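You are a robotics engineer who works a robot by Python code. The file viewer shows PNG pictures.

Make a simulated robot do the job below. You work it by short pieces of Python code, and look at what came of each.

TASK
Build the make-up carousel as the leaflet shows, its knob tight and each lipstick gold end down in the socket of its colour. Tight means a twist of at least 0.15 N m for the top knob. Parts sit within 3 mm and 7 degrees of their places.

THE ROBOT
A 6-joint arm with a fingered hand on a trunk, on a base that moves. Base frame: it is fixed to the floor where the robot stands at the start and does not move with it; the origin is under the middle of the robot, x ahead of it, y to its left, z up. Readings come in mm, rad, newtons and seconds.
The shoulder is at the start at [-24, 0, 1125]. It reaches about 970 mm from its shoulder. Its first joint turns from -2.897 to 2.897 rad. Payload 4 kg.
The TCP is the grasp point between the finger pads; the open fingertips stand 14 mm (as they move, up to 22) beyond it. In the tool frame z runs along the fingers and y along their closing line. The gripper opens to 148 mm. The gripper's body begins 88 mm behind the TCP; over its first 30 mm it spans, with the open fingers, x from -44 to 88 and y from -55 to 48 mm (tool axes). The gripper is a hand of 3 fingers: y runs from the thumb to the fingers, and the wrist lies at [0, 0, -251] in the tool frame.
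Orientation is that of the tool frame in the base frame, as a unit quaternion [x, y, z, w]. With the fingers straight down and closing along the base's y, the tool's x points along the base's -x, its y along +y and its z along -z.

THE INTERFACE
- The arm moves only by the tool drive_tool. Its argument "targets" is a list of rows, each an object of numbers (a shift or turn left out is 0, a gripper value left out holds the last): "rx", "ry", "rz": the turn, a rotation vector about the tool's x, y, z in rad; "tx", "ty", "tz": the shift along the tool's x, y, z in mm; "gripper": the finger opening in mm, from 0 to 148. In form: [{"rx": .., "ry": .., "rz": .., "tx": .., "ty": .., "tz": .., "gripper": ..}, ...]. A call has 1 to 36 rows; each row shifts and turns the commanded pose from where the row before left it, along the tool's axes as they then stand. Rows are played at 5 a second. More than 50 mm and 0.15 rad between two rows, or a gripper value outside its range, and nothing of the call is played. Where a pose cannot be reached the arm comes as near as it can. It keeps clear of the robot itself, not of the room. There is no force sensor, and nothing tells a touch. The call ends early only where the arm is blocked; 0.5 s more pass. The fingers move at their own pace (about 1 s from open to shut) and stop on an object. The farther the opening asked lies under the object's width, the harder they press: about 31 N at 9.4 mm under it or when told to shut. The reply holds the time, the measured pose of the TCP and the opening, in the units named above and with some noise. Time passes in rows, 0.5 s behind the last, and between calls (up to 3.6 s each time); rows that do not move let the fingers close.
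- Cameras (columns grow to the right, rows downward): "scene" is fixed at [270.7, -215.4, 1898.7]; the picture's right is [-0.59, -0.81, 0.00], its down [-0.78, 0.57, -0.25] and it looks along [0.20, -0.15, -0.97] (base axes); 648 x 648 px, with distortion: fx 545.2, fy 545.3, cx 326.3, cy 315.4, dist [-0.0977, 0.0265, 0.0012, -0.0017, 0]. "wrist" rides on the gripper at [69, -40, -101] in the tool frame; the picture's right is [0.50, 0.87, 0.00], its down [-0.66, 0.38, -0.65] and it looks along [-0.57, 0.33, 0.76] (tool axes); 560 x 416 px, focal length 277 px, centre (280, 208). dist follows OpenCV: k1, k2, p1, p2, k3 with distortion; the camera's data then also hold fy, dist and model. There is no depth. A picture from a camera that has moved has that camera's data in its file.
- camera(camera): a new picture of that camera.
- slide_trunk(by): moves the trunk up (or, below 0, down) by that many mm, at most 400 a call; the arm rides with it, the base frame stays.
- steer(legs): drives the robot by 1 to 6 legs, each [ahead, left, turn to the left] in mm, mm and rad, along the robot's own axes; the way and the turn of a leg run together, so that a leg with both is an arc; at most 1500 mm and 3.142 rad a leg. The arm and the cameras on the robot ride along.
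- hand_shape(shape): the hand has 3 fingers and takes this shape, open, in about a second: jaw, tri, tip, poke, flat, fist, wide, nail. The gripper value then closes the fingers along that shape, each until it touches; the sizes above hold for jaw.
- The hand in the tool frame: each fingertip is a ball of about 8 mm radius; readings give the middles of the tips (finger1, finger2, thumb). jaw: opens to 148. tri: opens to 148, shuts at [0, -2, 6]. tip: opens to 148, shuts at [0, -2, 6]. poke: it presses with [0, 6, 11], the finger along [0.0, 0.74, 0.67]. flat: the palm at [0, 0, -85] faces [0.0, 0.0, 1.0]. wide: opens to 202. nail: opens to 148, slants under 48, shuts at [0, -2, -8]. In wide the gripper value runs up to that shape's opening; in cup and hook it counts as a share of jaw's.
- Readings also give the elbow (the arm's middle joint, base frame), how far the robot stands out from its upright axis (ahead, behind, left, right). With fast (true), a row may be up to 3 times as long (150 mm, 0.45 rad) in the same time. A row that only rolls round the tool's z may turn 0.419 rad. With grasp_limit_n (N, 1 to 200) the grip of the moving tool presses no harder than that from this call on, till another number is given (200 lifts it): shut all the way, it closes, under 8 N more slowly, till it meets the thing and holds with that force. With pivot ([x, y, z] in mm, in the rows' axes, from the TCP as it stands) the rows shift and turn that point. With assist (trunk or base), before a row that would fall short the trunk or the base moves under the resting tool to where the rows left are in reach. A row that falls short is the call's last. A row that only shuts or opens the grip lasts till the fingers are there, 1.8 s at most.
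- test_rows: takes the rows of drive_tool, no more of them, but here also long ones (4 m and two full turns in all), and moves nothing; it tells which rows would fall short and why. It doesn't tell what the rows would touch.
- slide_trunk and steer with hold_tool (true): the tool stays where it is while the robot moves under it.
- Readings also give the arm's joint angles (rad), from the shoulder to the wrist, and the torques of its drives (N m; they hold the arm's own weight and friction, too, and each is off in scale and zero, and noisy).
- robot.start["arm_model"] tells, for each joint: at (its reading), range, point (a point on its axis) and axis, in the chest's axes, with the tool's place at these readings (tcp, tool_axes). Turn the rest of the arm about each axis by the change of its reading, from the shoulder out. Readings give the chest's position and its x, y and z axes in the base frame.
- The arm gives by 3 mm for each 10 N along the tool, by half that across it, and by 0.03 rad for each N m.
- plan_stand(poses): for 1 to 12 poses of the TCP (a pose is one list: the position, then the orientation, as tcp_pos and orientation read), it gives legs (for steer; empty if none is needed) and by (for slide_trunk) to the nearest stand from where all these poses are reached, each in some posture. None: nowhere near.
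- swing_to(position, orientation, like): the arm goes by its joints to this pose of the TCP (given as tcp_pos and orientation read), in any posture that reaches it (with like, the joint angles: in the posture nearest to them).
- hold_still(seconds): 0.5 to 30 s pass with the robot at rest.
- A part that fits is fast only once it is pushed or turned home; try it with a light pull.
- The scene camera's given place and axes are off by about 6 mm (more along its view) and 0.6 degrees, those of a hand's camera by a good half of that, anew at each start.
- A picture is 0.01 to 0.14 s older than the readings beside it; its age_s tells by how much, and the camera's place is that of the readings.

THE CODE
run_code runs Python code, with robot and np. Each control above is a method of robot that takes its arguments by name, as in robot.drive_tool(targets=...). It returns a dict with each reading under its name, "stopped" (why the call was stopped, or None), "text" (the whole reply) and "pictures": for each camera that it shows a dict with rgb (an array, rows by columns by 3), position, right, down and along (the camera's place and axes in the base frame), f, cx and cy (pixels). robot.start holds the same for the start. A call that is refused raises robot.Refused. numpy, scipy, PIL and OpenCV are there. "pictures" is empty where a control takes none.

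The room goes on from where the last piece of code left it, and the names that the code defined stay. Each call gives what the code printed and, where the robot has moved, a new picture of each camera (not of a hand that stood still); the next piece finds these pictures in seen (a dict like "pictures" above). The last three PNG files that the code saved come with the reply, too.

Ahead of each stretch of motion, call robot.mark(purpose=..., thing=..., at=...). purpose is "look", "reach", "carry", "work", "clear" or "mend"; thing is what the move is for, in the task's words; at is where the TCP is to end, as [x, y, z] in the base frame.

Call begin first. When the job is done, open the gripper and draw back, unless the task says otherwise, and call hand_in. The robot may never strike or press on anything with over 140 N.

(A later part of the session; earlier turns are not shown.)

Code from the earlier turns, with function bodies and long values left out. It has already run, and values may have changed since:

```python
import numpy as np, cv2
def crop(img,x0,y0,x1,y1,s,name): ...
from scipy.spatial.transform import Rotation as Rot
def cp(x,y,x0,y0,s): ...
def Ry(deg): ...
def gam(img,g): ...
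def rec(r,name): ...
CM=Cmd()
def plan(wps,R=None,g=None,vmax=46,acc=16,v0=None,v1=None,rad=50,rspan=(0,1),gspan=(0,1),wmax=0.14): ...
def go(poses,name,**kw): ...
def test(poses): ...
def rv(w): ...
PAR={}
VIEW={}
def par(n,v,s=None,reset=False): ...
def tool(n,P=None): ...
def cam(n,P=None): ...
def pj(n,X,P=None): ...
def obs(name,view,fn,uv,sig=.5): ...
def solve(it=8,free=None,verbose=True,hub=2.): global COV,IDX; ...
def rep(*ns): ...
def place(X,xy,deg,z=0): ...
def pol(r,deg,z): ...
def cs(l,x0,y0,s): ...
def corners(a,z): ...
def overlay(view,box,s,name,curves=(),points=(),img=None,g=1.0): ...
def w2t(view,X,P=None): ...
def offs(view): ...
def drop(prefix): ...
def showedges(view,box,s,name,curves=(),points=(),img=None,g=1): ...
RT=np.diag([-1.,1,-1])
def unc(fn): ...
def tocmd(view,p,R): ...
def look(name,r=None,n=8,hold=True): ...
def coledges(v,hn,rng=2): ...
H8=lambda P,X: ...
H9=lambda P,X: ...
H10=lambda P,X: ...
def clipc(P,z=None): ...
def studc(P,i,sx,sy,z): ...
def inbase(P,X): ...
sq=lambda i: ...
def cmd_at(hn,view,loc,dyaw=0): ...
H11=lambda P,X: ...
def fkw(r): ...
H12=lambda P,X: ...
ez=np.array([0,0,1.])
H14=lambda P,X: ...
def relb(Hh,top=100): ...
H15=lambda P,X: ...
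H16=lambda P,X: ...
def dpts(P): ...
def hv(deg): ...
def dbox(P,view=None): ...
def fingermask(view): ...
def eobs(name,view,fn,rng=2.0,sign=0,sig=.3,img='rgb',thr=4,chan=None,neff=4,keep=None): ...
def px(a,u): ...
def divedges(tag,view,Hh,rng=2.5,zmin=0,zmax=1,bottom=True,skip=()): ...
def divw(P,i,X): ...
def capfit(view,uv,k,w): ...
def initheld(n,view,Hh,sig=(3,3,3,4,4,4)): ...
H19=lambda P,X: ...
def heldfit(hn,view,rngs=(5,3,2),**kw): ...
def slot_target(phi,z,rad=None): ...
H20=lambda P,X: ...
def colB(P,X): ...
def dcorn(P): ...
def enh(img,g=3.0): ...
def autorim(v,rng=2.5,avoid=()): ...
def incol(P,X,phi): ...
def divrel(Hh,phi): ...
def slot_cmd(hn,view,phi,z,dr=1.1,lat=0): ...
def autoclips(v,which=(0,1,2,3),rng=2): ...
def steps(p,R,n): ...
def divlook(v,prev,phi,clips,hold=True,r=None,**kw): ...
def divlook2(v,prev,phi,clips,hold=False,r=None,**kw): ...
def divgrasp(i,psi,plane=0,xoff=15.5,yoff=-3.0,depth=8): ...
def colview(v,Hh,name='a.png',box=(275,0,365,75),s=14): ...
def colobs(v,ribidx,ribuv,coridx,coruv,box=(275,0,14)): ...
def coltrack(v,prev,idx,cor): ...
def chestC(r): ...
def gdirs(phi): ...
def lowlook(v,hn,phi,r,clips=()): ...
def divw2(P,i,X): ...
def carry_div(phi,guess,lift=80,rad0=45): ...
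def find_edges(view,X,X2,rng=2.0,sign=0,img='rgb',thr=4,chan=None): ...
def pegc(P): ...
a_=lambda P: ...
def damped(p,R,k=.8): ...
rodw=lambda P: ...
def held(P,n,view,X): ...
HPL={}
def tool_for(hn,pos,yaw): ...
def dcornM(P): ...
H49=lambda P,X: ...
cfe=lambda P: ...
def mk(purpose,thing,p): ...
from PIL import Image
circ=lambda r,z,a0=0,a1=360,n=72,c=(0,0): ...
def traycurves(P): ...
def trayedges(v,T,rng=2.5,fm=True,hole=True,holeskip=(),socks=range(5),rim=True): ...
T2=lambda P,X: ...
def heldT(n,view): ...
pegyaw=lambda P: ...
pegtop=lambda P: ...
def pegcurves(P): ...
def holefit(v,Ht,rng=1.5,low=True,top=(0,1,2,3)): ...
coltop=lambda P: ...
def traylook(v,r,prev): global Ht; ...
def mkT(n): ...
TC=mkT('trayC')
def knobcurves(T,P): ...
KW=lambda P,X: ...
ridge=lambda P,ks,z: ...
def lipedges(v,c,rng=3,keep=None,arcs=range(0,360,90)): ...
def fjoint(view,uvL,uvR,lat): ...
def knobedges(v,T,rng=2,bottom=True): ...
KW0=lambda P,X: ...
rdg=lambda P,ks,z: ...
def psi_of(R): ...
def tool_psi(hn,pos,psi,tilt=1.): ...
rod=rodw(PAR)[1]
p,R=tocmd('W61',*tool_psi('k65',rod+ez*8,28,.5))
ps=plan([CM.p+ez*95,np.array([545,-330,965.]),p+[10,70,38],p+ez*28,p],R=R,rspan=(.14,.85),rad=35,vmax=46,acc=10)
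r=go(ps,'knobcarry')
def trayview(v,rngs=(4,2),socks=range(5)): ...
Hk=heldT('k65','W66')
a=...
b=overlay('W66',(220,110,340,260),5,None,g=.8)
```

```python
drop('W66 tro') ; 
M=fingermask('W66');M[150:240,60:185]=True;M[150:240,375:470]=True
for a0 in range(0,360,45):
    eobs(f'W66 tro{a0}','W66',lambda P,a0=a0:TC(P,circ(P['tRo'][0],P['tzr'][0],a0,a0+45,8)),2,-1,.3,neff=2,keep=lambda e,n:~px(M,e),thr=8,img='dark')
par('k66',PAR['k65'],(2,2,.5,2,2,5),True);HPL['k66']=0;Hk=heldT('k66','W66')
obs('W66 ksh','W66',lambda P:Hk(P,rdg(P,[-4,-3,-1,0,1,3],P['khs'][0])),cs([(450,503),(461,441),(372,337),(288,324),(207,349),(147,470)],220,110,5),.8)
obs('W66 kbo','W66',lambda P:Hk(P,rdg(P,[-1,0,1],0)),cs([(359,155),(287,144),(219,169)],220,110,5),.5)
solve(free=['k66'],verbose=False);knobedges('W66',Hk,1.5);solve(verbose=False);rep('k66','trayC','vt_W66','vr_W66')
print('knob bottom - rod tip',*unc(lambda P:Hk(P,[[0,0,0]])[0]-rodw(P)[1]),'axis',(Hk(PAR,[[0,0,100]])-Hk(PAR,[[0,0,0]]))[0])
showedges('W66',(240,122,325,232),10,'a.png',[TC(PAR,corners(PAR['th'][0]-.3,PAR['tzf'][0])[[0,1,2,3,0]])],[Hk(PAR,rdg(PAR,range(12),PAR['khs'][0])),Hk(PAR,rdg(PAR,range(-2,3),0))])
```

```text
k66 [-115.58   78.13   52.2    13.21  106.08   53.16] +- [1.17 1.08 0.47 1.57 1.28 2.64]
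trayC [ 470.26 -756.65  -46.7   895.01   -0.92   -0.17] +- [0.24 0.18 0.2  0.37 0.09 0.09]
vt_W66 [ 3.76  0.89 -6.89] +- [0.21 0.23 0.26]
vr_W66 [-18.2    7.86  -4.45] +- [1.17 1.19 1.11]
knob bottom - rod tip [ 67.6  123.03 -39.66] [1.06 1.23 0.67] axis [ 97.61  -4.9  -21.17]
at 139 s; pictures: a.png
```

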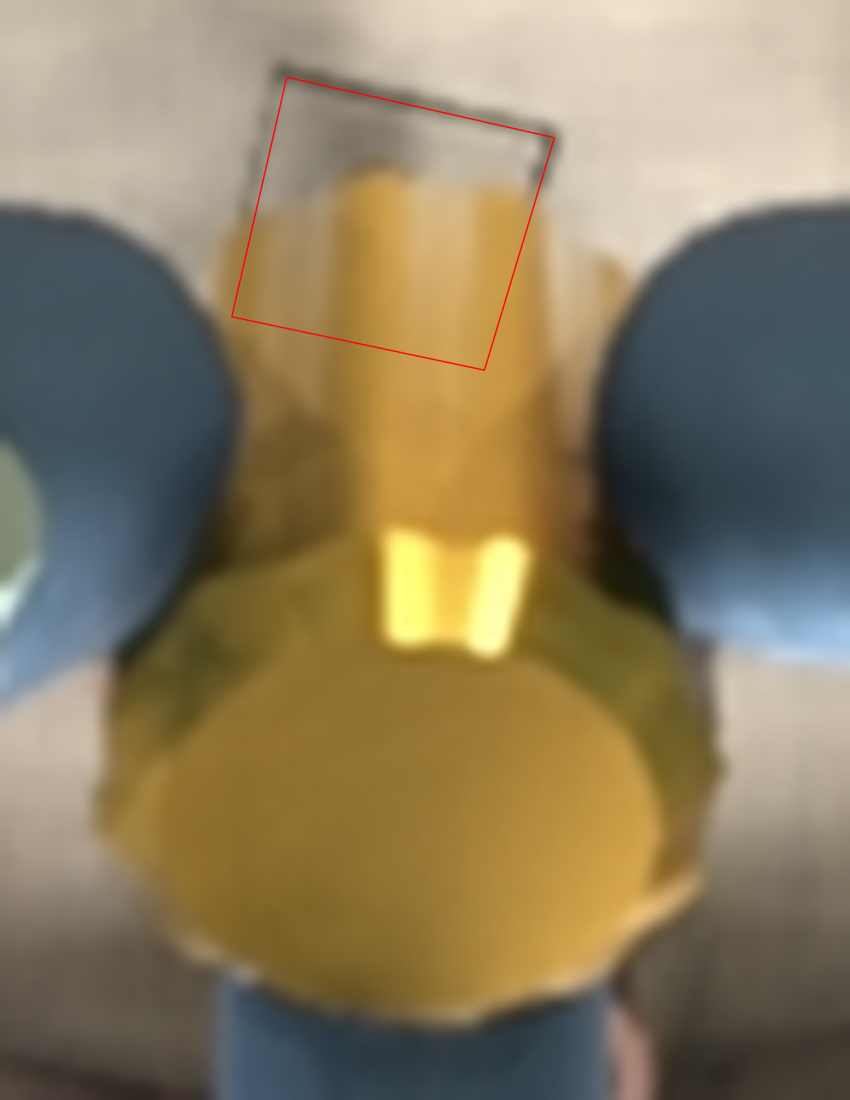

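```python
def knobpts(v,hn,sh,bo,x0,y0,s,sig=.7):
    H=heldT(hn,v);ks,kb=list(sh),list(bo)
    obs(v+' ksh',v,lambda P:H(P,rdg(P,ks,P['khs'][0])),cs([sh[k] for k in ks],x0,y0,s),sig)
    if bo: obs(v+' kbo',v,lambda P:H(P,rdg(P,kb,0)),cs([bo[k] for k in kb],x0,y0,s),sig*.8)
    return H
drop('W66 kt');PAR['k66'][:]=PAR['k65'];PAR['vt_W66'][:]=0;PAR['vr_W66'][:]=0
knobpts('W65','k65',{-3:(472,434),-2:(448,372),-1:(384,331),0:(298,314),1:(213,338),3:(149,460)},{-1:(365,151),0:(291,143),1:(226,166)},220,110,5)
H66=knobpts('W66','k66',{-4:(700,885),-3:(724,768),-2:(670,635),-1:(538,545),0:(372,528),1:(205,578),2:(108,690),3:(94,822),4:(178,945)},{-2:(622,256),-1:(515,188),0:(372,166),1:(238,217)},240,122,10)
solve(it=15,verbose=False);knobedges('W66',H66,1.5);solve(verbose=False);rep('k65','k66','trayC','vt_W66','vr_W66','mt','mr','kr','kh','khs','krt')
print('knob bottom - rod tip',*unc(lambda P:H66(P,[[0,0,0]])[0]-rodw(P)[1]),'axis',*unc(lambda P:(H66(P,[[0,0,100]])-H66(P,[[0,0,0]]))[0]))
showedges('W66',(240,122,325,232),10,'a.png',[TC(PAR,corners(PAR['th'][0]-.3,PAR['tzf'][0])[[0,1,2,3,0]])],[H66(PAR,rdg(PAR,range(12),PAR['khs'][0])),H66(PAR,rdg(PAR,range(-2,3),0))])
```

```text
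k65 [ -1.66   0.54  29.27  -1.    -0.44 145.12] +- [0.35 0.27 0.46 0.51 0.48 0.63]
k66 [ -1.43   0.4   28.65   0.01  -0.18 141.86] +- [0.29 0.23 0.36 0.48 0.41 0.5 ]
trayC [ 467.1  -756.21  -45.84  898.58    0.1     0.01] +- [0.24 0.17 0.2  0.37 0.09 0.09]
vt_W66 [ 0.38 -0.15  0.49] +- [0.21 0.23 0.26]
vr_W66 [-1.97  0.03 -0.24] +- [1.17 1.18 1.11]
mt [-1.75  0.14  1.33] +- [0.11 0.1  0.33]
mr [ 2.13 -4.51 -5.64] +- [0.44 0.43 0.55]
kr [14.47] +- [0.08]
kh [35.89] +- [0.24]
khs [32.08] +- [0.25]
krt [11.17] +- [0.05]
knob bottom - rod tip [-1.02  1.74  9.14] [0.31 0.36 0.55] axis [  0.82  -0.12 100.  ] [0.57 0.64 0.  ]
at 139 s; pictures: a.png
```

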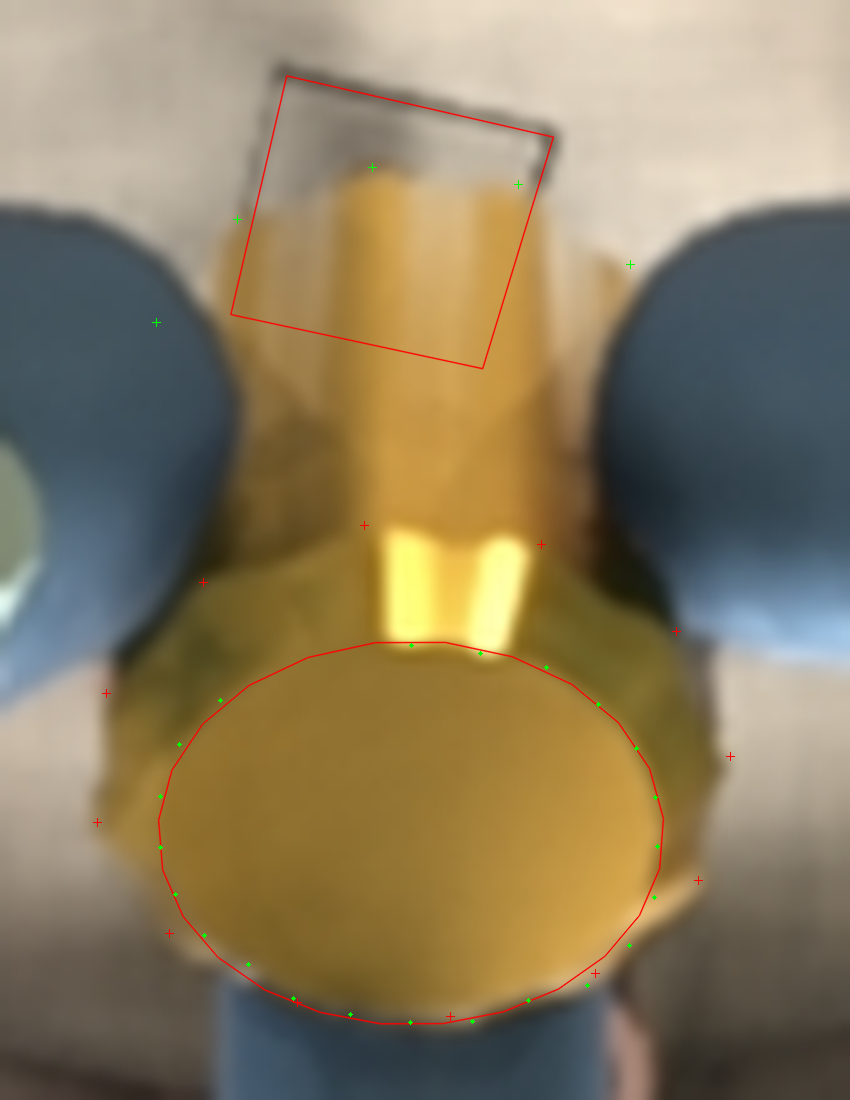

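```python
obs('W66 gap','W66',lambda P:TC(P,corners(P['th'][0]-.25,P['tzf'][0])[GI]),cs([(280,68),(557,130)],240,122,10),.5) if False else None
u=pj('W66',TC(PAR,corners(PAR['th'][0],PAR['tzf'][0])));tg=np.array(cs([(280,68),(557,130)],240,122,10));gi=[int(np.argmin(np.linalg.norm(u-t_,axis=1))) for t_ in tg]
obs('W66 gap','W66',lambda P,gi=gi:TC(P,corners(P['th'][0]-.25,P['tzf'][0])[gi]),tg,.4);solve(verbose=False)
print('knob bottom - rod tip',*unc(lambda P:H66(P,[[0,0,0]])[0]-rodw(P)[1]))
rod=rodw(PAR)[1]
p,R=tocmd('W66',*tool_psi('k66',rod+ez*2.,28,.7));print(p-CM.p,(R*CM.R.inv()).as_rotvec()*1e3)
p,R=damped(p,R,.8)
mk('carry','knob',p)
r=go(steps(p,R,2),'knoblow')
def knoblook(v,r,hn,src,hold=False):
    w=look(v,r,hold=hold);M=fingermask(v);M[150:240,60:185]=True;M[150:240,375:470]=True;M[135:230,245:318]=True
    for g in (4,2):
        trayedges(v,TC,g,fm=True,hole=False,rim=False)
        for a0 in range(0,360,45):
            eobs(f'{v} tro{a0}',v,lambda P,a0=a0:TC(P,circ(P['tRo'][0],P['tzr'][0],a0,a0+45,8)),g,-1,.3,neff=2,keep=lambda e,n:~px(M,e),thr=8,img='dark')
        solve(free=['vt_'+v,'vr_'+v],verbose=False)
    H=heldT(hn,v);print('knob bottom - rod tip',H(PAR,[[0,0,0]])[0]-rodw(PAR)[1],'axis',(H(PAR,[[0,0,100]])-H(PAR,[[0,0,0]]))[0],'vt',PAR['vt_'+v],'offs',offs(v)[0])
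    a=overlay(v,(240,122,325,232),7,None,[TC(PAR,corners(PAR['th'][0]-.3,PAR['tzf'][0])[[0,1,2,3,0]]),H(PAR,circ(PAR['krt'][0],PAR['kh'][0]))],[H(PAR,rdg(PAR,range(12),PAR['khs'][0])),H(PAR,rdg(PAR,range(-2,3),0))])
    b=overlay(src,(240,122,325,232),7,None);Image.fromarray(np.hstack([a,b])).save('b.png');return H
H=knoblook('W67',r,'k66','W66')
```

```text
knob bottom - rod tip [-1.01  1.76  9.15] [0.31 0.36 0.55]
[ 0.77 -1.71 -7.16] [-1.7  -8.61  4.51]
knoblow rows 2 stopped None t 139.4 cmd [ 465.81 -757.95  942.43] err [0.89 0.55 1.67] rot err mrad [-0.52  3.29 -5.5 ] gap 24.1
   tips [[14.4, 9.4, 5.6], [-16.9, 10.5, 5.1], [-0.1, -18.2, 5.0]] j [0.417, 0.733, 0.0, 1.265, 0.059, 1.025, -2.923] tq [1.61, -23.88, -0.75, -8.33, 0.12, 0.04, 0.09]
W67 offs [1.08 0.61 1.63] [-0.29  2.52 -5.25] tips [[14.4, 9.4, 5.6], [-16.9, 10.5, 5.1], [-0.1, -18.2, 5.0]] gap 24.1 tq [1.61, -23.88, -0.75, -8.33, 0.12, 0.04, 0.09]
knob bottom - rod tip [0.54 0.16 2.  ] axis [  0.17   0.5  100.  ] vt [ 0.28 -0.08 -0.04] offs [1.36 0.53 1.59]
at 139 s; pictures: scene, wrist, b.png
```

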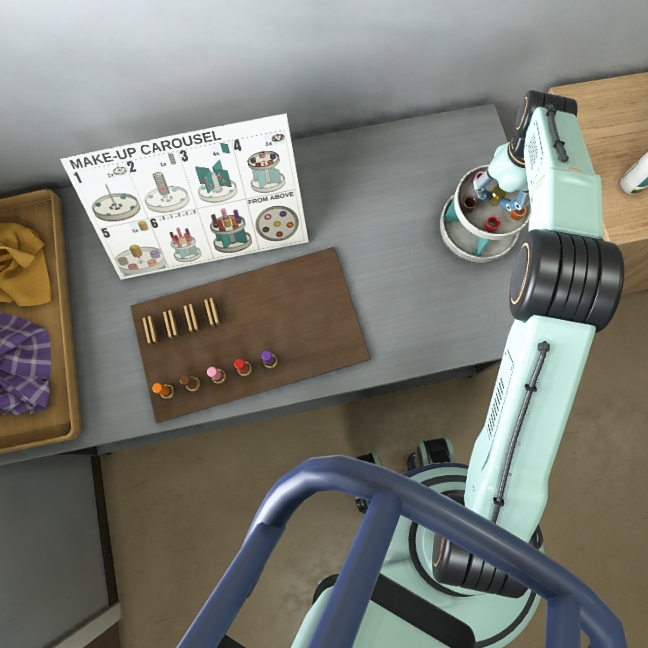

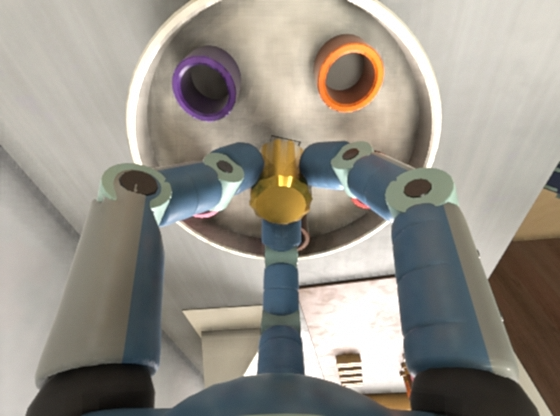

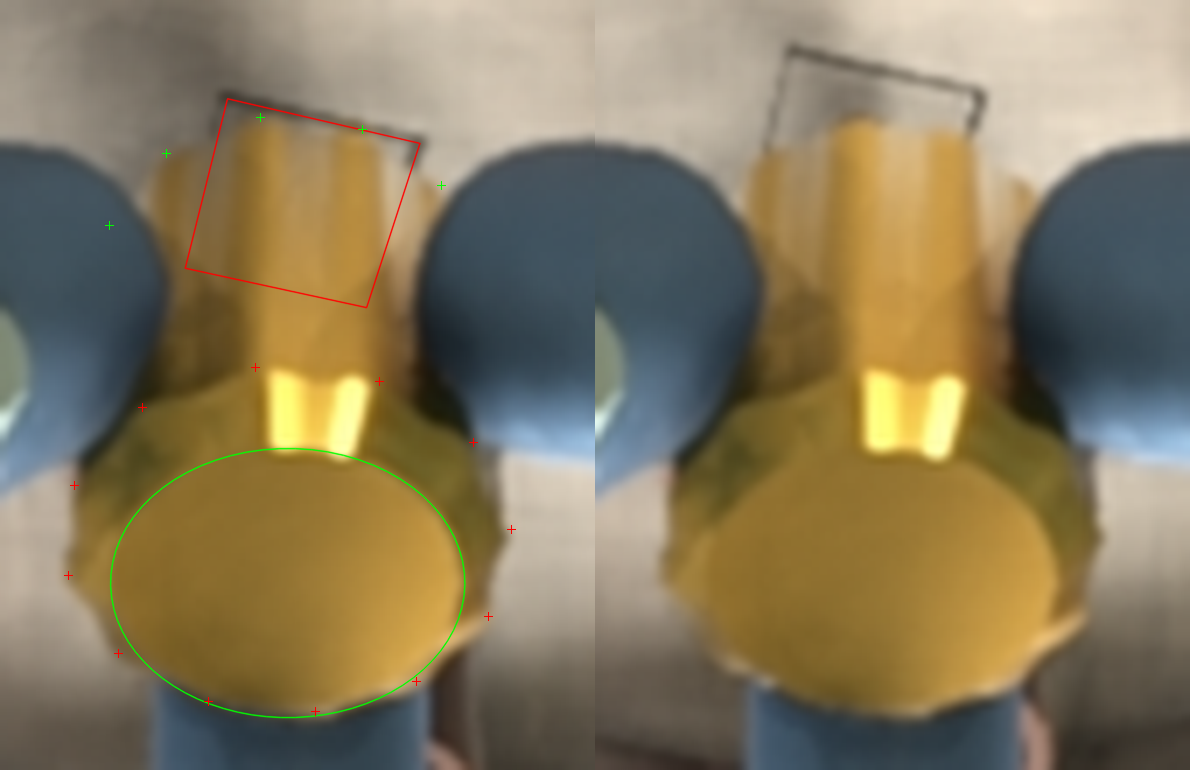

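```python
p0=CM.p+[-.3,-.15,0]
poses=[(p0-ez*d,CM.R,None) for d in (1.5,3.8,6)]
mk('carry','knob',poses[-1][0])
r=go(poses,'knobon')
H=knoblook('W68',r,'k66','W67')
```

```text
knobon rows 3 stopped None t 140.4 cmd [ 465.51 -758.1   936.43] err [0.19 0.2  0.97] rot err mrad [ 1.91  1.83 -5.5 ] gap 24.3
   tips [[14.4, 9.4, 5.6], [-16.9, 10.5, 5.1], [-0.1, -18.2, 5.0]] j [0.419, 0.742, 0.0, 1.267, 0.061, 1.014, -2.927] tq [3.29, -23.32, -0.59, -8.55, -0.25, -0.35, 0.03]
W68 offs [0.64 0.76 0.26] [ 1.38  1.66 -4.45] tips [[14.4, 9.4, 5.6], [-16.9, 10.5, 5.1], [-0.1, -18.2, 5.0]] gap 24.3 tq [3.29, -23.32, -0.59, -8.55, -0.25, -0.35, 0.03]
knob bottom - rod tip [-0.42 -0.33 -4.41] axis [  0.1    0.35 100.  ] vt [ 0.03 -0.62  0.91] offs [0.68 0.14 1.17]
at 140 s; pictures: scene, wrist, b.png
```

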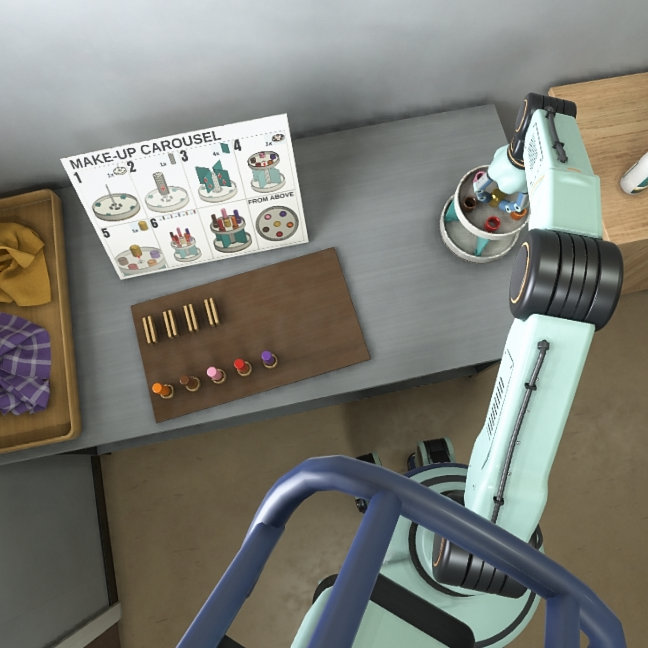

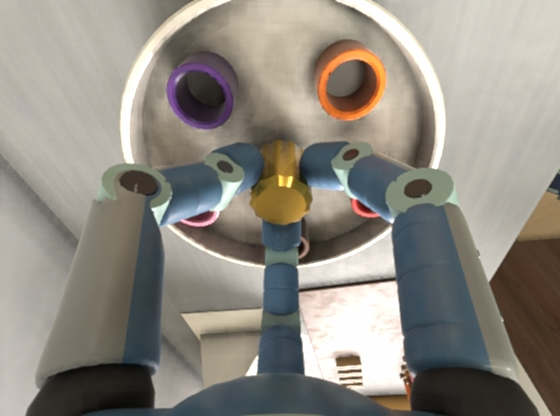

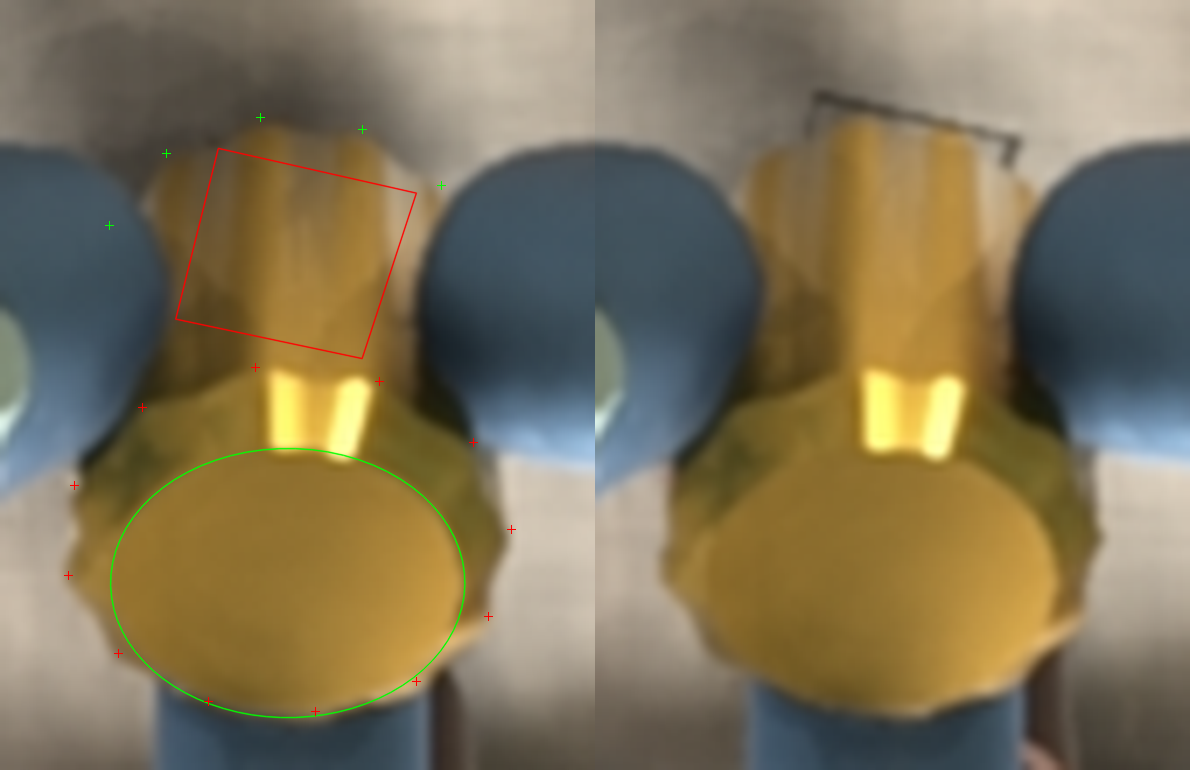

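```python
def drive(rows,name,piv=(0,0,0),**kw):
    piv=np.array(piv,float)
    if np.any(piv): kw['pivot']=[float(x) for x in piv]
    r=robot.drive_tool(targets=rows,**kw)
    for q in rows:
        c=CM.p+CM.R.apply(piv)+CM.R.apply([q.get(k,0) for k in('tx','ty','tz')])
        CM.R=CM.R*Rot.from_rotvec([q.get(k,0) for k in('rx','ry','rz')]);CM.p=c-CM.R.apply(piv)
        if 'gripper' in q: CM.g=q['gripper']
    r['cmd']=(CM.p.copy(),CM.R);rec(r,name)
    e=np.array(r['tcp_pos'])-CM.p; ew=(Rot.from_quat(r['orientation'])*CM.R.inv()).as_rotvec()
    print(name,'rows',len(rows),'stopped',r['stopped'],'t',r['time_s'],'cmd',CM.p,'psi',round(psi_of(CM.R),1),'err',e,'rot err mrad',ew*1000,'gap',r['finger_gap'])
    print('   tips',r['fingertips'],'j',r['joint angles'],'tq',r['joint torques'])
    if r['stopped']: print(r['text'])
    return r
def shiftrow(dw,rz=0.,**k):
    d=CM.R.inv().apply(dw);return dict(tx=float(d[0]),ty=float(d[1]),tz=float(d[2]),rz=float(rz),**k)
piv=PAR['k66'][:3].copy()
rows=[shiftrow([.25,.25,-2.0],.1)]+[dict(rz=x) for x in (.28,.38,.38,.38,.35,.22)]
mk('work','knob',CM.p-ez*2)
r=drive(rows,'screw1a',piv)
H=knoblook('W69',r,'k66','W68')
```

```text
screw1a rows 7 stopped None t 142.1 cmd [ 466.47 -755.37  934.42] psi -91.7 err [ 1.03 -0.03  0.58] rot err mrad [ 3.32  2.19 -4.86] gap 24.3
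   tips [[14.4, 9.4, 5.6], [-16.9, 10.5, 5.1], [-0.1, -18.2, 5.0]] j [0.414, 0.74, 0.0, 1.278, 0.063, 1.005, -0.833] tq [2.12, -23.86, -0.7, -9.51, 0.19, -0.54, 0.12]
W69 offs [ 0.67 -0.18  1.01] [ 2.78  1.32 -5.47] tips [[14.4, 9.4, 5.6], [-16.9, 10.5, 5.1], [-0.1, -18.2, 5.0]] gap 24.3 tq [2.12, -23.86, -0.7, -9.51, 0.19, -0.54, 0.12]
knob bottom - rod tip [-0.17 -0.43 -6.49] axis [  0.52  -0.24 100.  ] vt [ 0.03 -0.17  0.09] offs [ 0.71 -0.35  1.09]
at 142 s; pictures: scene, wrist, b.png
```

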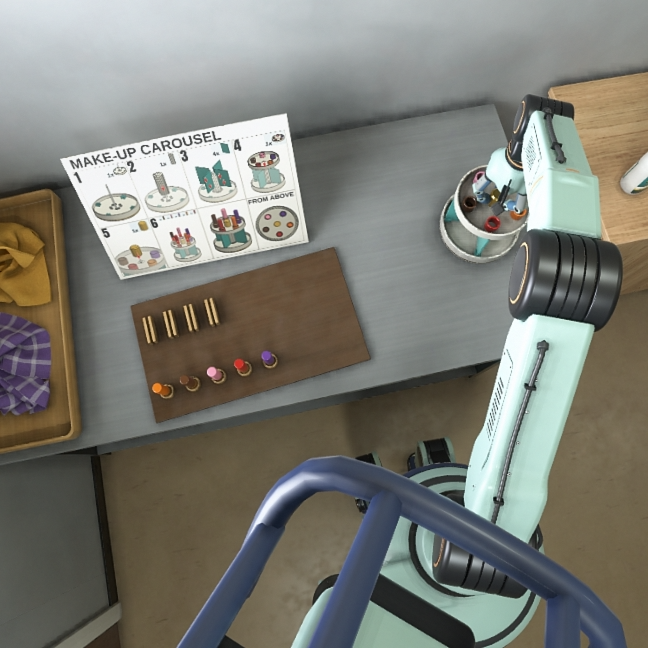

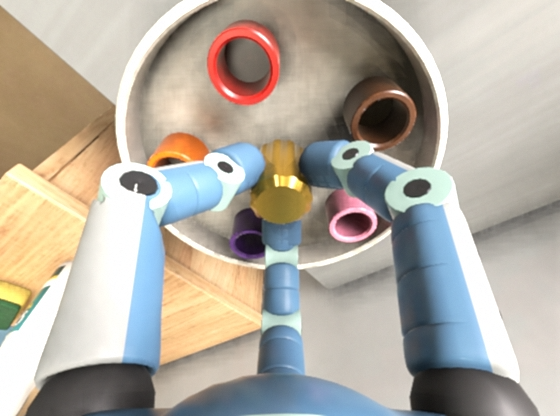

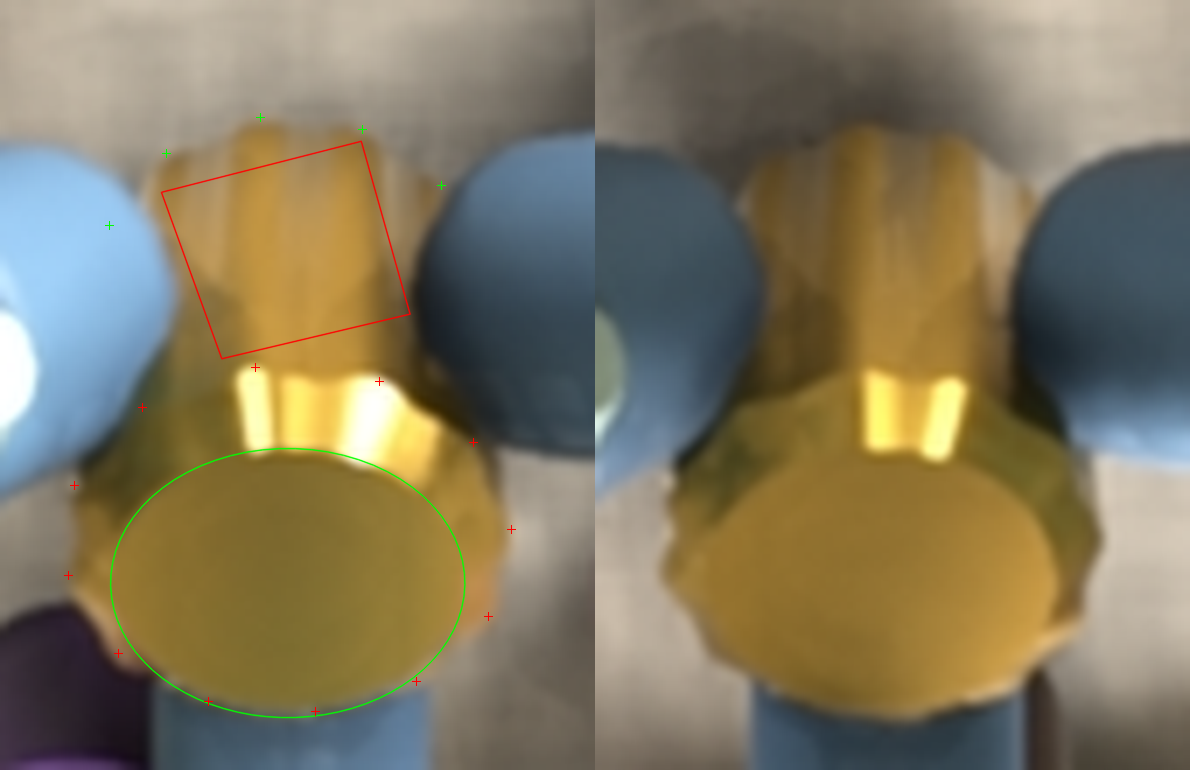

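```python
rows=[shiftrow([0,.2,-1.3],.06),shiftrow([0,0,-1.2],.06)]
mk('work','knob',CM.p-ez*2.5)
r=drive(rows,'screw1b',piv)
H=knoblook('W70',r,'k66','W69')
```

```text
screw1b rows 2 stopped None t 143.0 cmd [ 466.65 -755.14  931.92] psi -98.5 err [ 1.35 -0.26  2.68] rot err mrad [ 1.76 -2.11 -8.15] gap 24.3
   tips [[14.7, 8.3, 5.3], [-16.9, 10.5, 5.1], [-0.1, -18.2, 5.0]] j [0.414, 0.744, 0.0, 1.276, 0.065, 1.005, -0.712] tq [1.62, -19.82, -0.69, -7.32, 0.07, -0.47, 0.15]
W70 offs [ 0.79 -0.44  3.03] [ 1.97 -1.55 -8.11] tips [[14.7, 8.3, 5.3], [-16.9, 10.5, 5.1], [-0.1, -18.2, 5.0]] gap 24.3 tq [1.62, -19.82, -0.69, -7.32, 0.07, -0.47, 0.15]
knob bottom - rod tip [ 0.12 -0.5  -6.9 ] axis [  0.28  -0.27 100.  ] vt [ 0.13 -0.18  0.15] offs [ 0.92 -0.62  3.19]
at 143 s; pictures: scene, wrist, b.png
```

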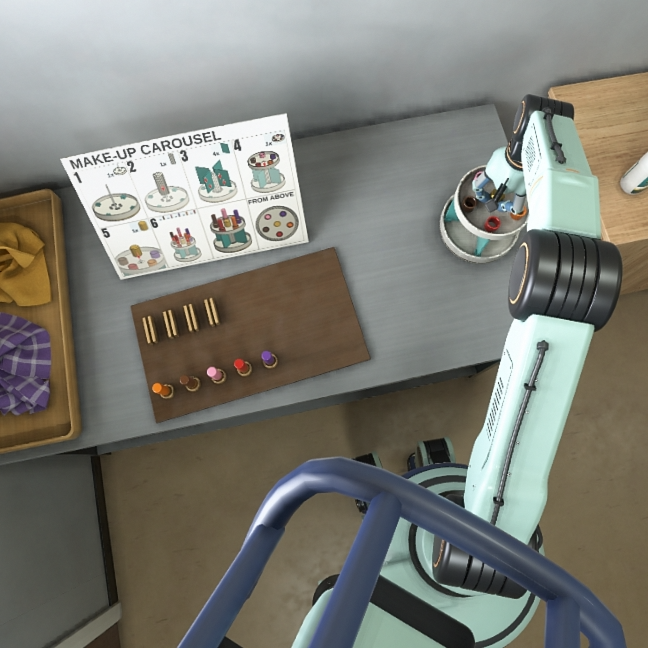

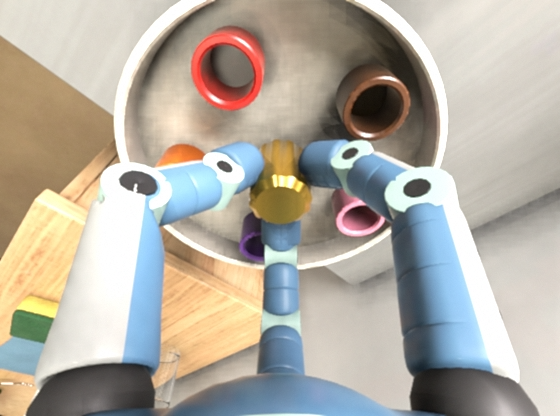

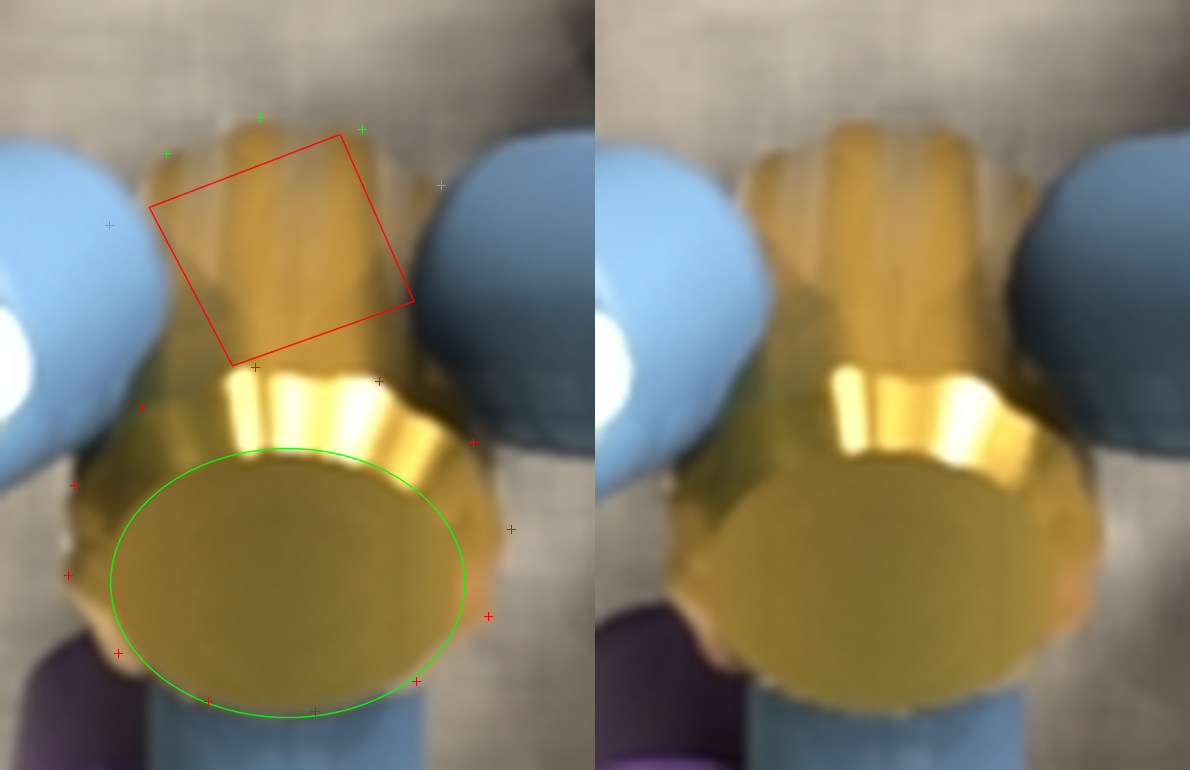

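```python
rows=[dict(rz=x) for x in (.25,.38,.38,.38,.25)]
mk('work','knob',CM.p)
r=drive(rows,'screw1c',piv)
H=knoblook('W71',r,'k66','W70')
```

```text
screw1c rows 5 stopped None t 144.5 cmd [ 468.32 -756.54  931.92] psi 167.5 err [ 0.48 -1.06  3.38] rot err mrad [ 2.44 -0.81 -4.13] gap 24.4
   tips [[15.3, 8.7, 5.3], [-16.9, 10.5, 5.1], [-0.1, -18.2, 5.0]] j [0.414, 0.747, 0.0, 1.267, 0.065, 1.009, 0.925] tq [1.17, -22.39, -0.86, -7.1, 0.22, -0.1, 0.06]
W71 offs [ 0.84 -1.01  2.58] [ 2.51 -1.2  -4.99] tips [[15.3, 8.7, 5.3], [-16.9, 10.5, 5.1], [-0.1, -18.2, 5.0]] gap 24.4 tq [1.17, -22.39, -0.86, -7.1, 0.22, -0.1, 0.06]
knob bottom - rod tip [-0.66 -0.29 -7.06] axis [ -0.26  -0.58 100.  ] vt [-0.8   0.58  0.45] offs [ 0.04 -0.43  3.03]
at 144 s; pictures: scene, wrist, b.png
```

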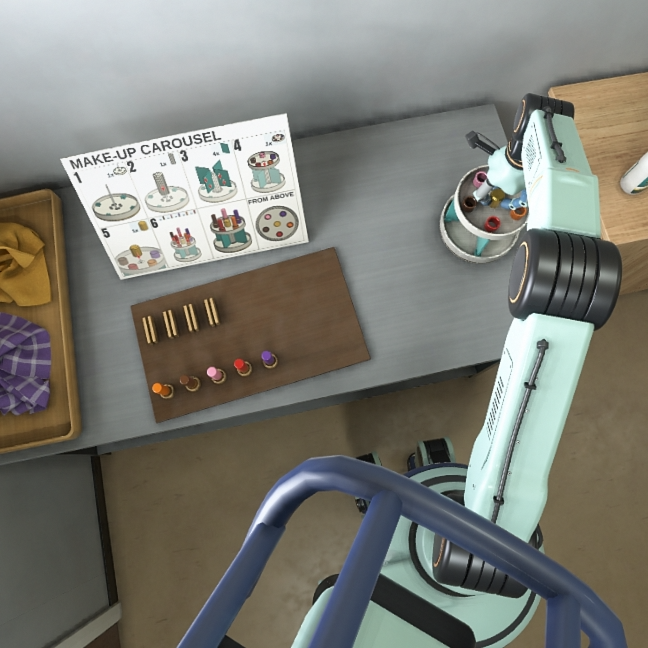

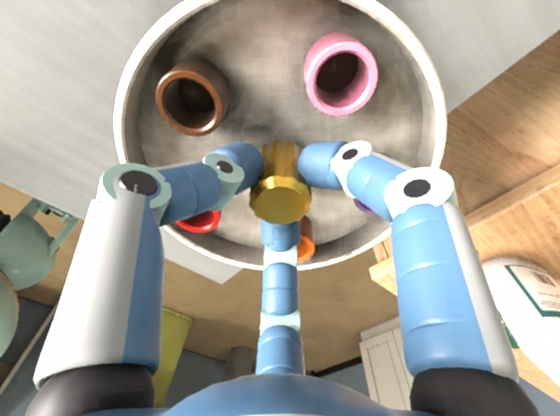

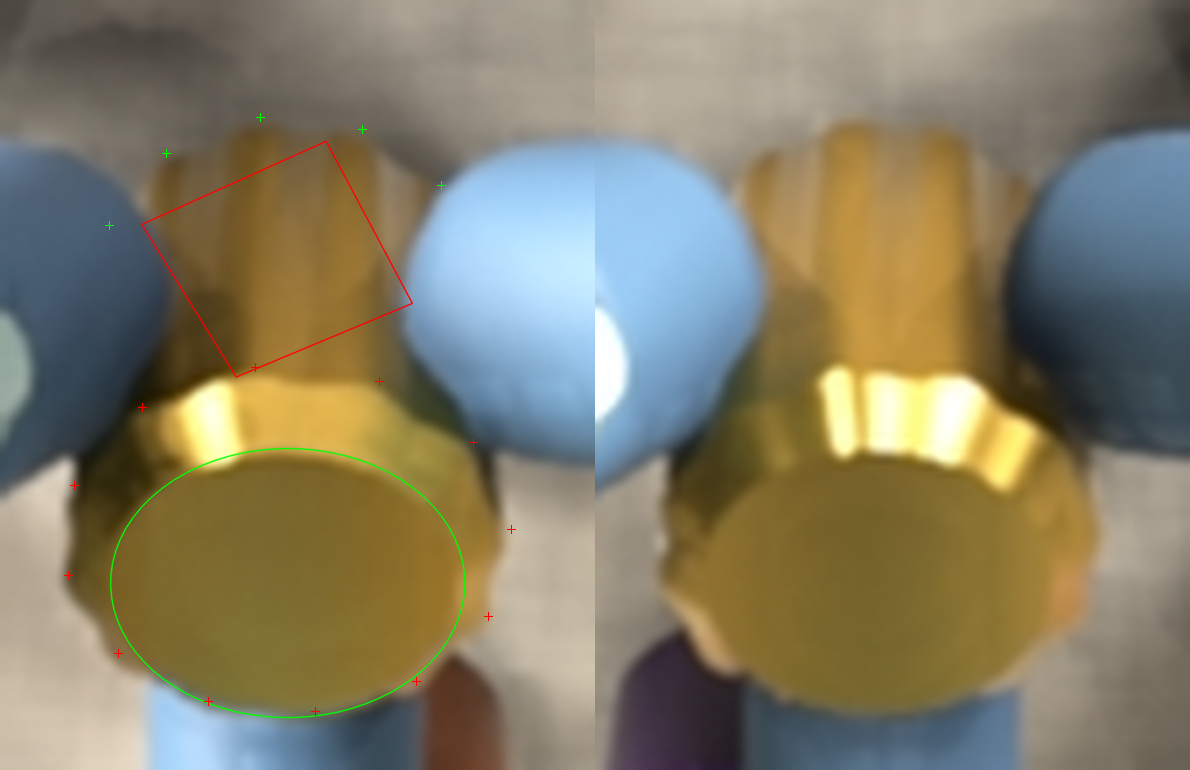

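```python
rows=[shiftrow([.2,0,-.3],.14)]+[dict(rz=x) for x in (.38,.41,.41,.41,.25)]
mk('work','knob',CM.p)
r=drive(rows,'screw1d',piv)
H=knoblook('W72',r,'k66','W71')
```

```text
screw1d rows 6 stopped None t 146.1 cmd [ 466.49 -758.01  931.63] psi 52.9 err [-0.49  1.31  3.37] rot err mrad [2.25 0.3  1.31] gap 24.3
   tips [[15.3, 8.7, 5.3], [-16.9, 10.5, 5.1], [-0.1, -18.2, 5.0]] j [0.417, 0.747, 0.0, 1.267, 0.063, 1.011, 2.92] tq [0.85, -22.35, -0.75, -7.44, 0.22, -0.24, 0.02]
W72 offs [0.6  0.47 3.09] [2.23 1.24 0.19] tips [[15.3, 8.7, 5.3], [-16.9, 10.5, 5.1], [-0.1, -18.2, 5.0]] gap 24.3 tq [0.85, -22.35, -0.75, -7.44, 0.22, -0.24, 0.02]
knob bottom - rod tip [-0.16  0.02 -7.05] axis [  0.16   0.32 100.  ] vt [-0.07 -0.42  0.24] offs [0.53 0.05 3.33]
at 146 s; pictures: scene, wrist, b.png
```

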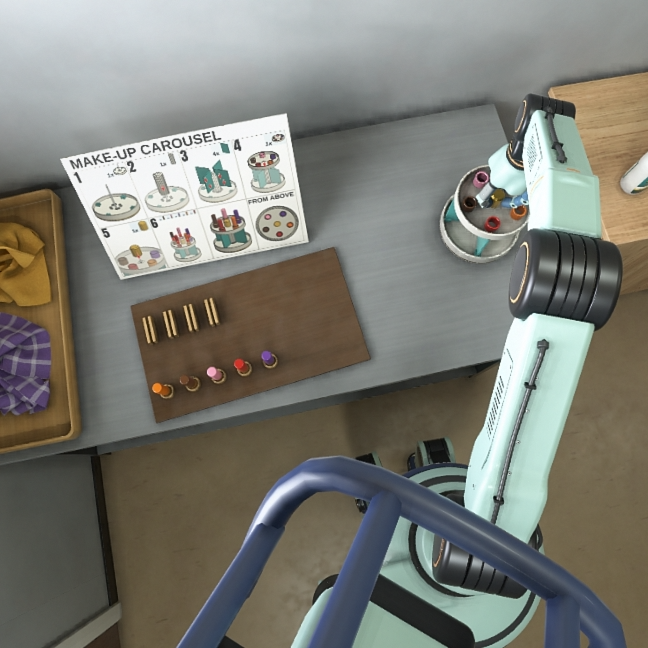

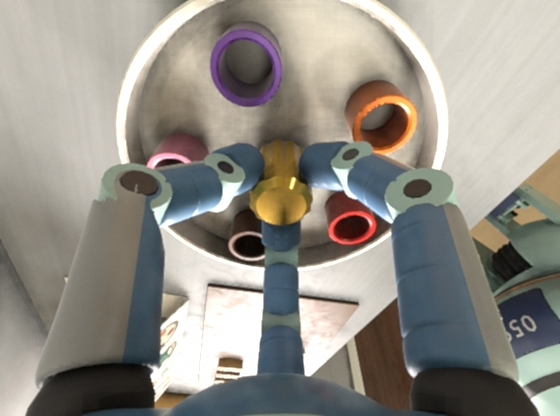

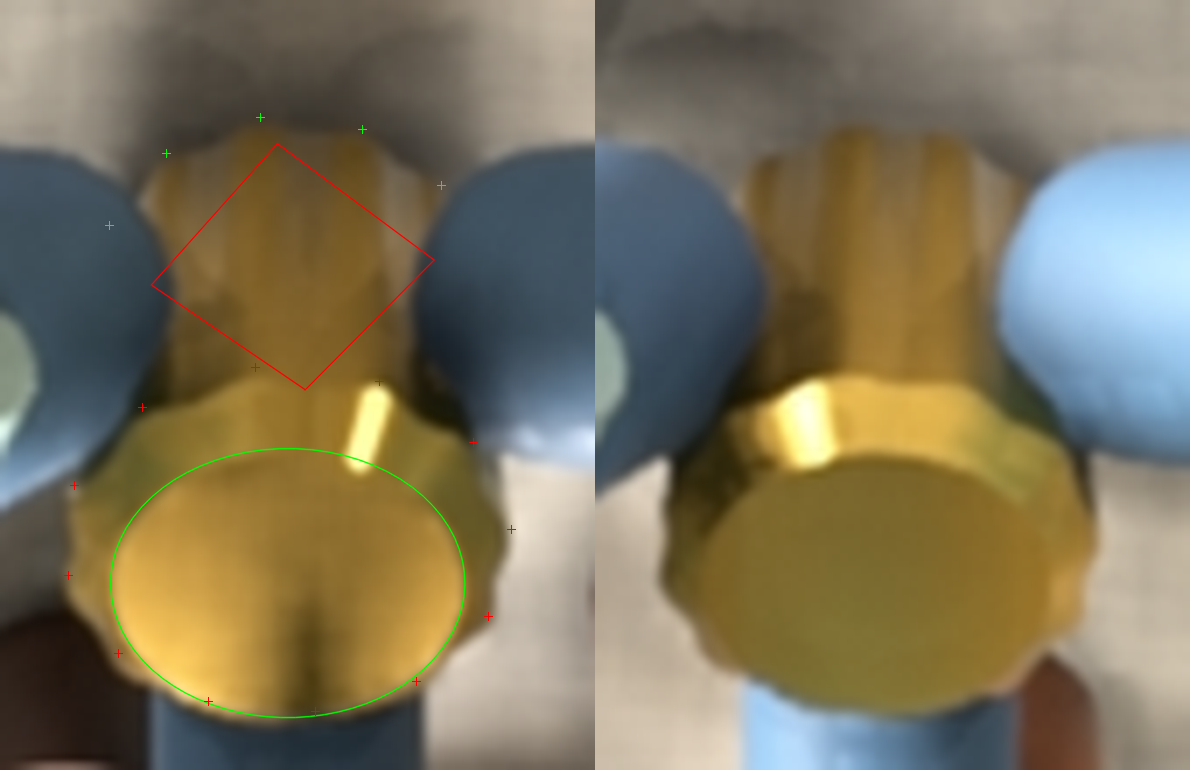

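```python
for v in ('W67','W68','W69','W70','W71','W72'):
    n='k'+v[1:];par(n,PAR['k66'],(.6,.6,.6,.5,.5,.5),True);HPL[n]=0;Hn=heldT(n,v)
    for g in (2,1.5): knobedges(v,Hn,g);solve(free=[n],verbose=False)
    top=Hn(PAR,[[0,0,PAR['kh'][0]]])[0];c=cam(v)[0];rod=rodw(PAR)[1]
    d=top-c;s=((rod-c)[:2]@d[:2])/(d[:2]@d[:2]);q=c+s*d
    print(v,'top in hand',w2t(v,top)[0],'top',top-rod-ez*PAR['kh'][0],'on axis',q-rod-ez*PAR['kh'][0],'tcp z',tool(v)[0][2],VIEW[v]['r']['tcp_pos'][2],'yaw',psi_of(VIEW[v]['cmd'][1]))
im=VIEW['W63']['p']['dark'][275:365,305:410];im=Image.fromarray(gam(im,2.)).rotate(180).resize((1050,900),Image.LANCZOS);im.save('a.png')
crop(gam(VIEW['S']['p']['rgb'],1.8),100,215,180,280,14,'b.png')
```

```text
W67 top in hand [-1.03  0.28 -7.66] top [ 0.36 -0.01  2.44] on axis [ 0.27 -0.16  2.65] tcp z 944.0145439981629 944.1 yaw 28.081734745066914
W68 top in hand [-1.    0.14 -8.01] top [-0.59 -0.7  -3.64] on axis [-0.11  0.07 -4.7 ] tcp z 937.5973729853289 937.4 yaw 28.081734745066914
W69 top in hand [-1.38  0.36 -7.23] top [-0.11 -0.48 -6.49] on axis [-0.28 -0.15 -6.06] tcp z 935.5181859333675 935.0 yaw -91.6664339710956
W70 top in hand [-1.7   0.19 -7.08] top [-0.12 -0.84 -7.05] on axis [-0.39 -0.15 -6.18] tcp z 935.1105266215691 934.6 yaw -98.54192736550803
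W71 top in hand [-1.81  0.24 -7.24] top [-1.09 -0.17 -7.05] on axis [-0.05  0.15 -5.77] tcp z 934.9508645870557 935.3 yaw 167.49297839022674
W72 top in hand [-1.36  0.5  -7.73] top [-0.14  0.1  -6.56] on axis [-0.15  0.02 -6.46] tcp z 934.9560321049017 935.0 yaw 52.90143126987164
at 146 s; pictures: a.png, b.png
```

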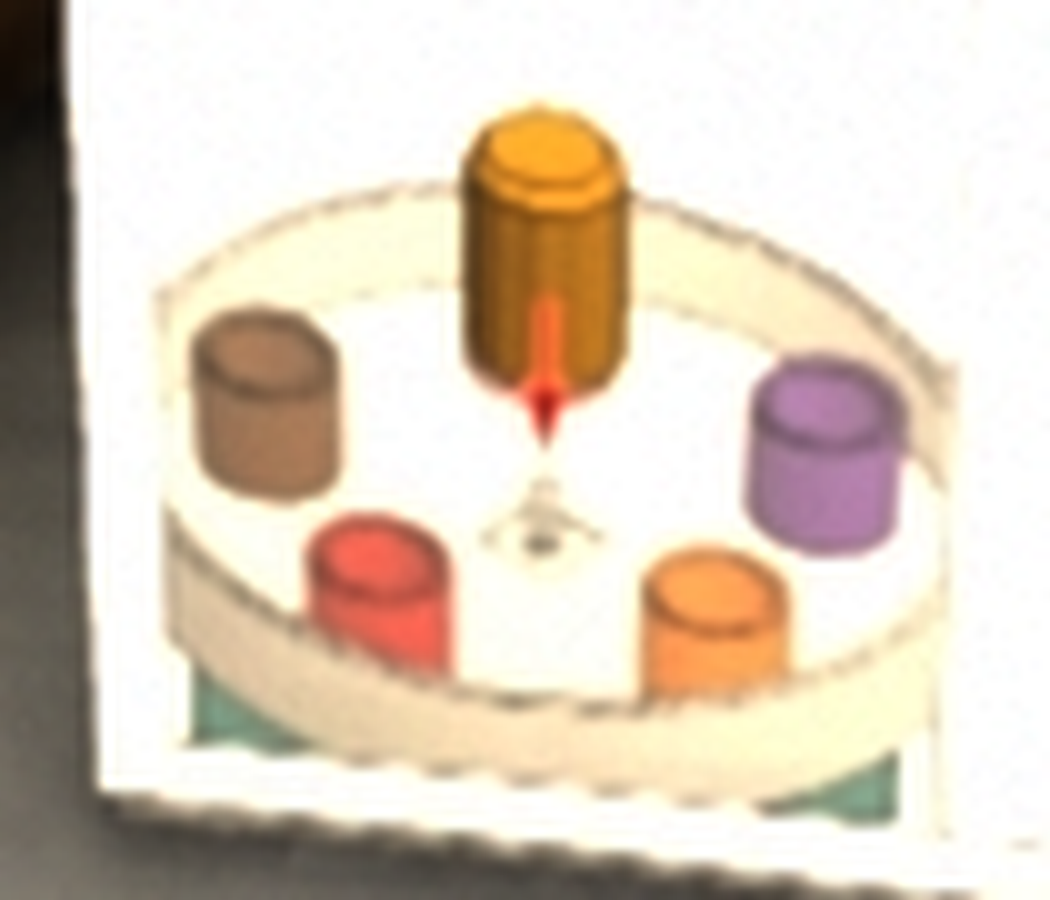

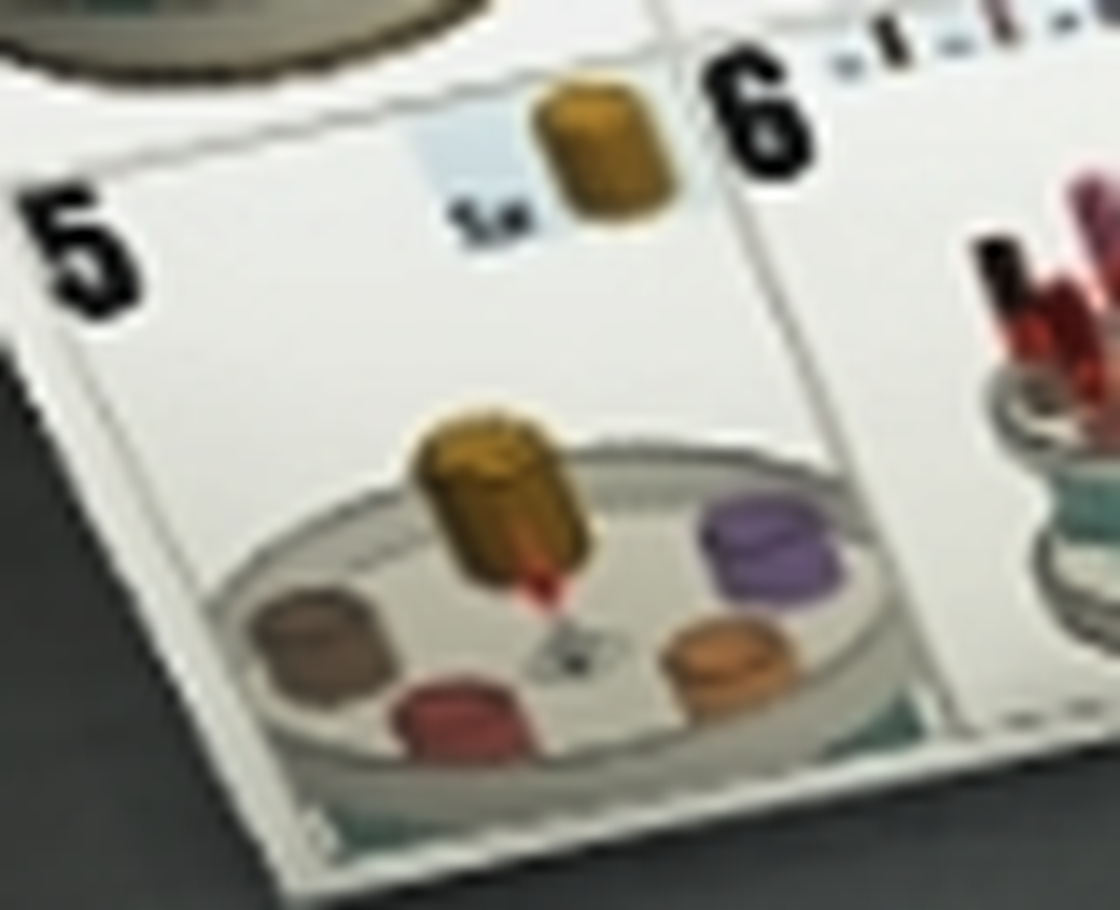

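```python
rows=[shiftrow([0,0,2.5]),shiftrow([0,0,2.2])]
mk('work','knob',CM.p+ez*4.7)
r=drive(rows,'pull1')
H=knoblook('W73',r,'k66','W72')
```

```text
pull1 rows 2 stopped None t 146.9 cmd [ 466.49 -758.01  936.33] psi 52.9 err [ 1.41 -0.69 -1.23] rot err mrad [ 3.15  2.98 -3.17] gap 23.6
   tips [[15.3, 8.7, 5.3], [-16.9, 10.5, 5.1], [0.0, -17.0, 5.4]] j [0.417, 0.747, 0.0, 1.265, 0.063, 1.014, 2.92] tq [1.6, -26.82, -0.85, -10.96, 0.27, -0.5, 0.07]
W73 offs [ 1.32 -0.63 -1.34] [ 4.41  3.47 -1.94] tips [[15.3, 8.7, 5.3], [-16.9, 10.5, 5.1], [0.0, -17.0, 5.4]] gap 23.6 tq [1.6, -26.82, -0.85, -10.96, 0.27, -0.5, 0.07]
knob bottom - rod tip [ 0.02 -0.23 -6.54] axis [  0.34   0.17 100.  ] vt [-0.56  0.39  0.48] offs [ 0.76 -0.24 -0.86]
at 147 s; pictures: scene, wrist, b.png
```

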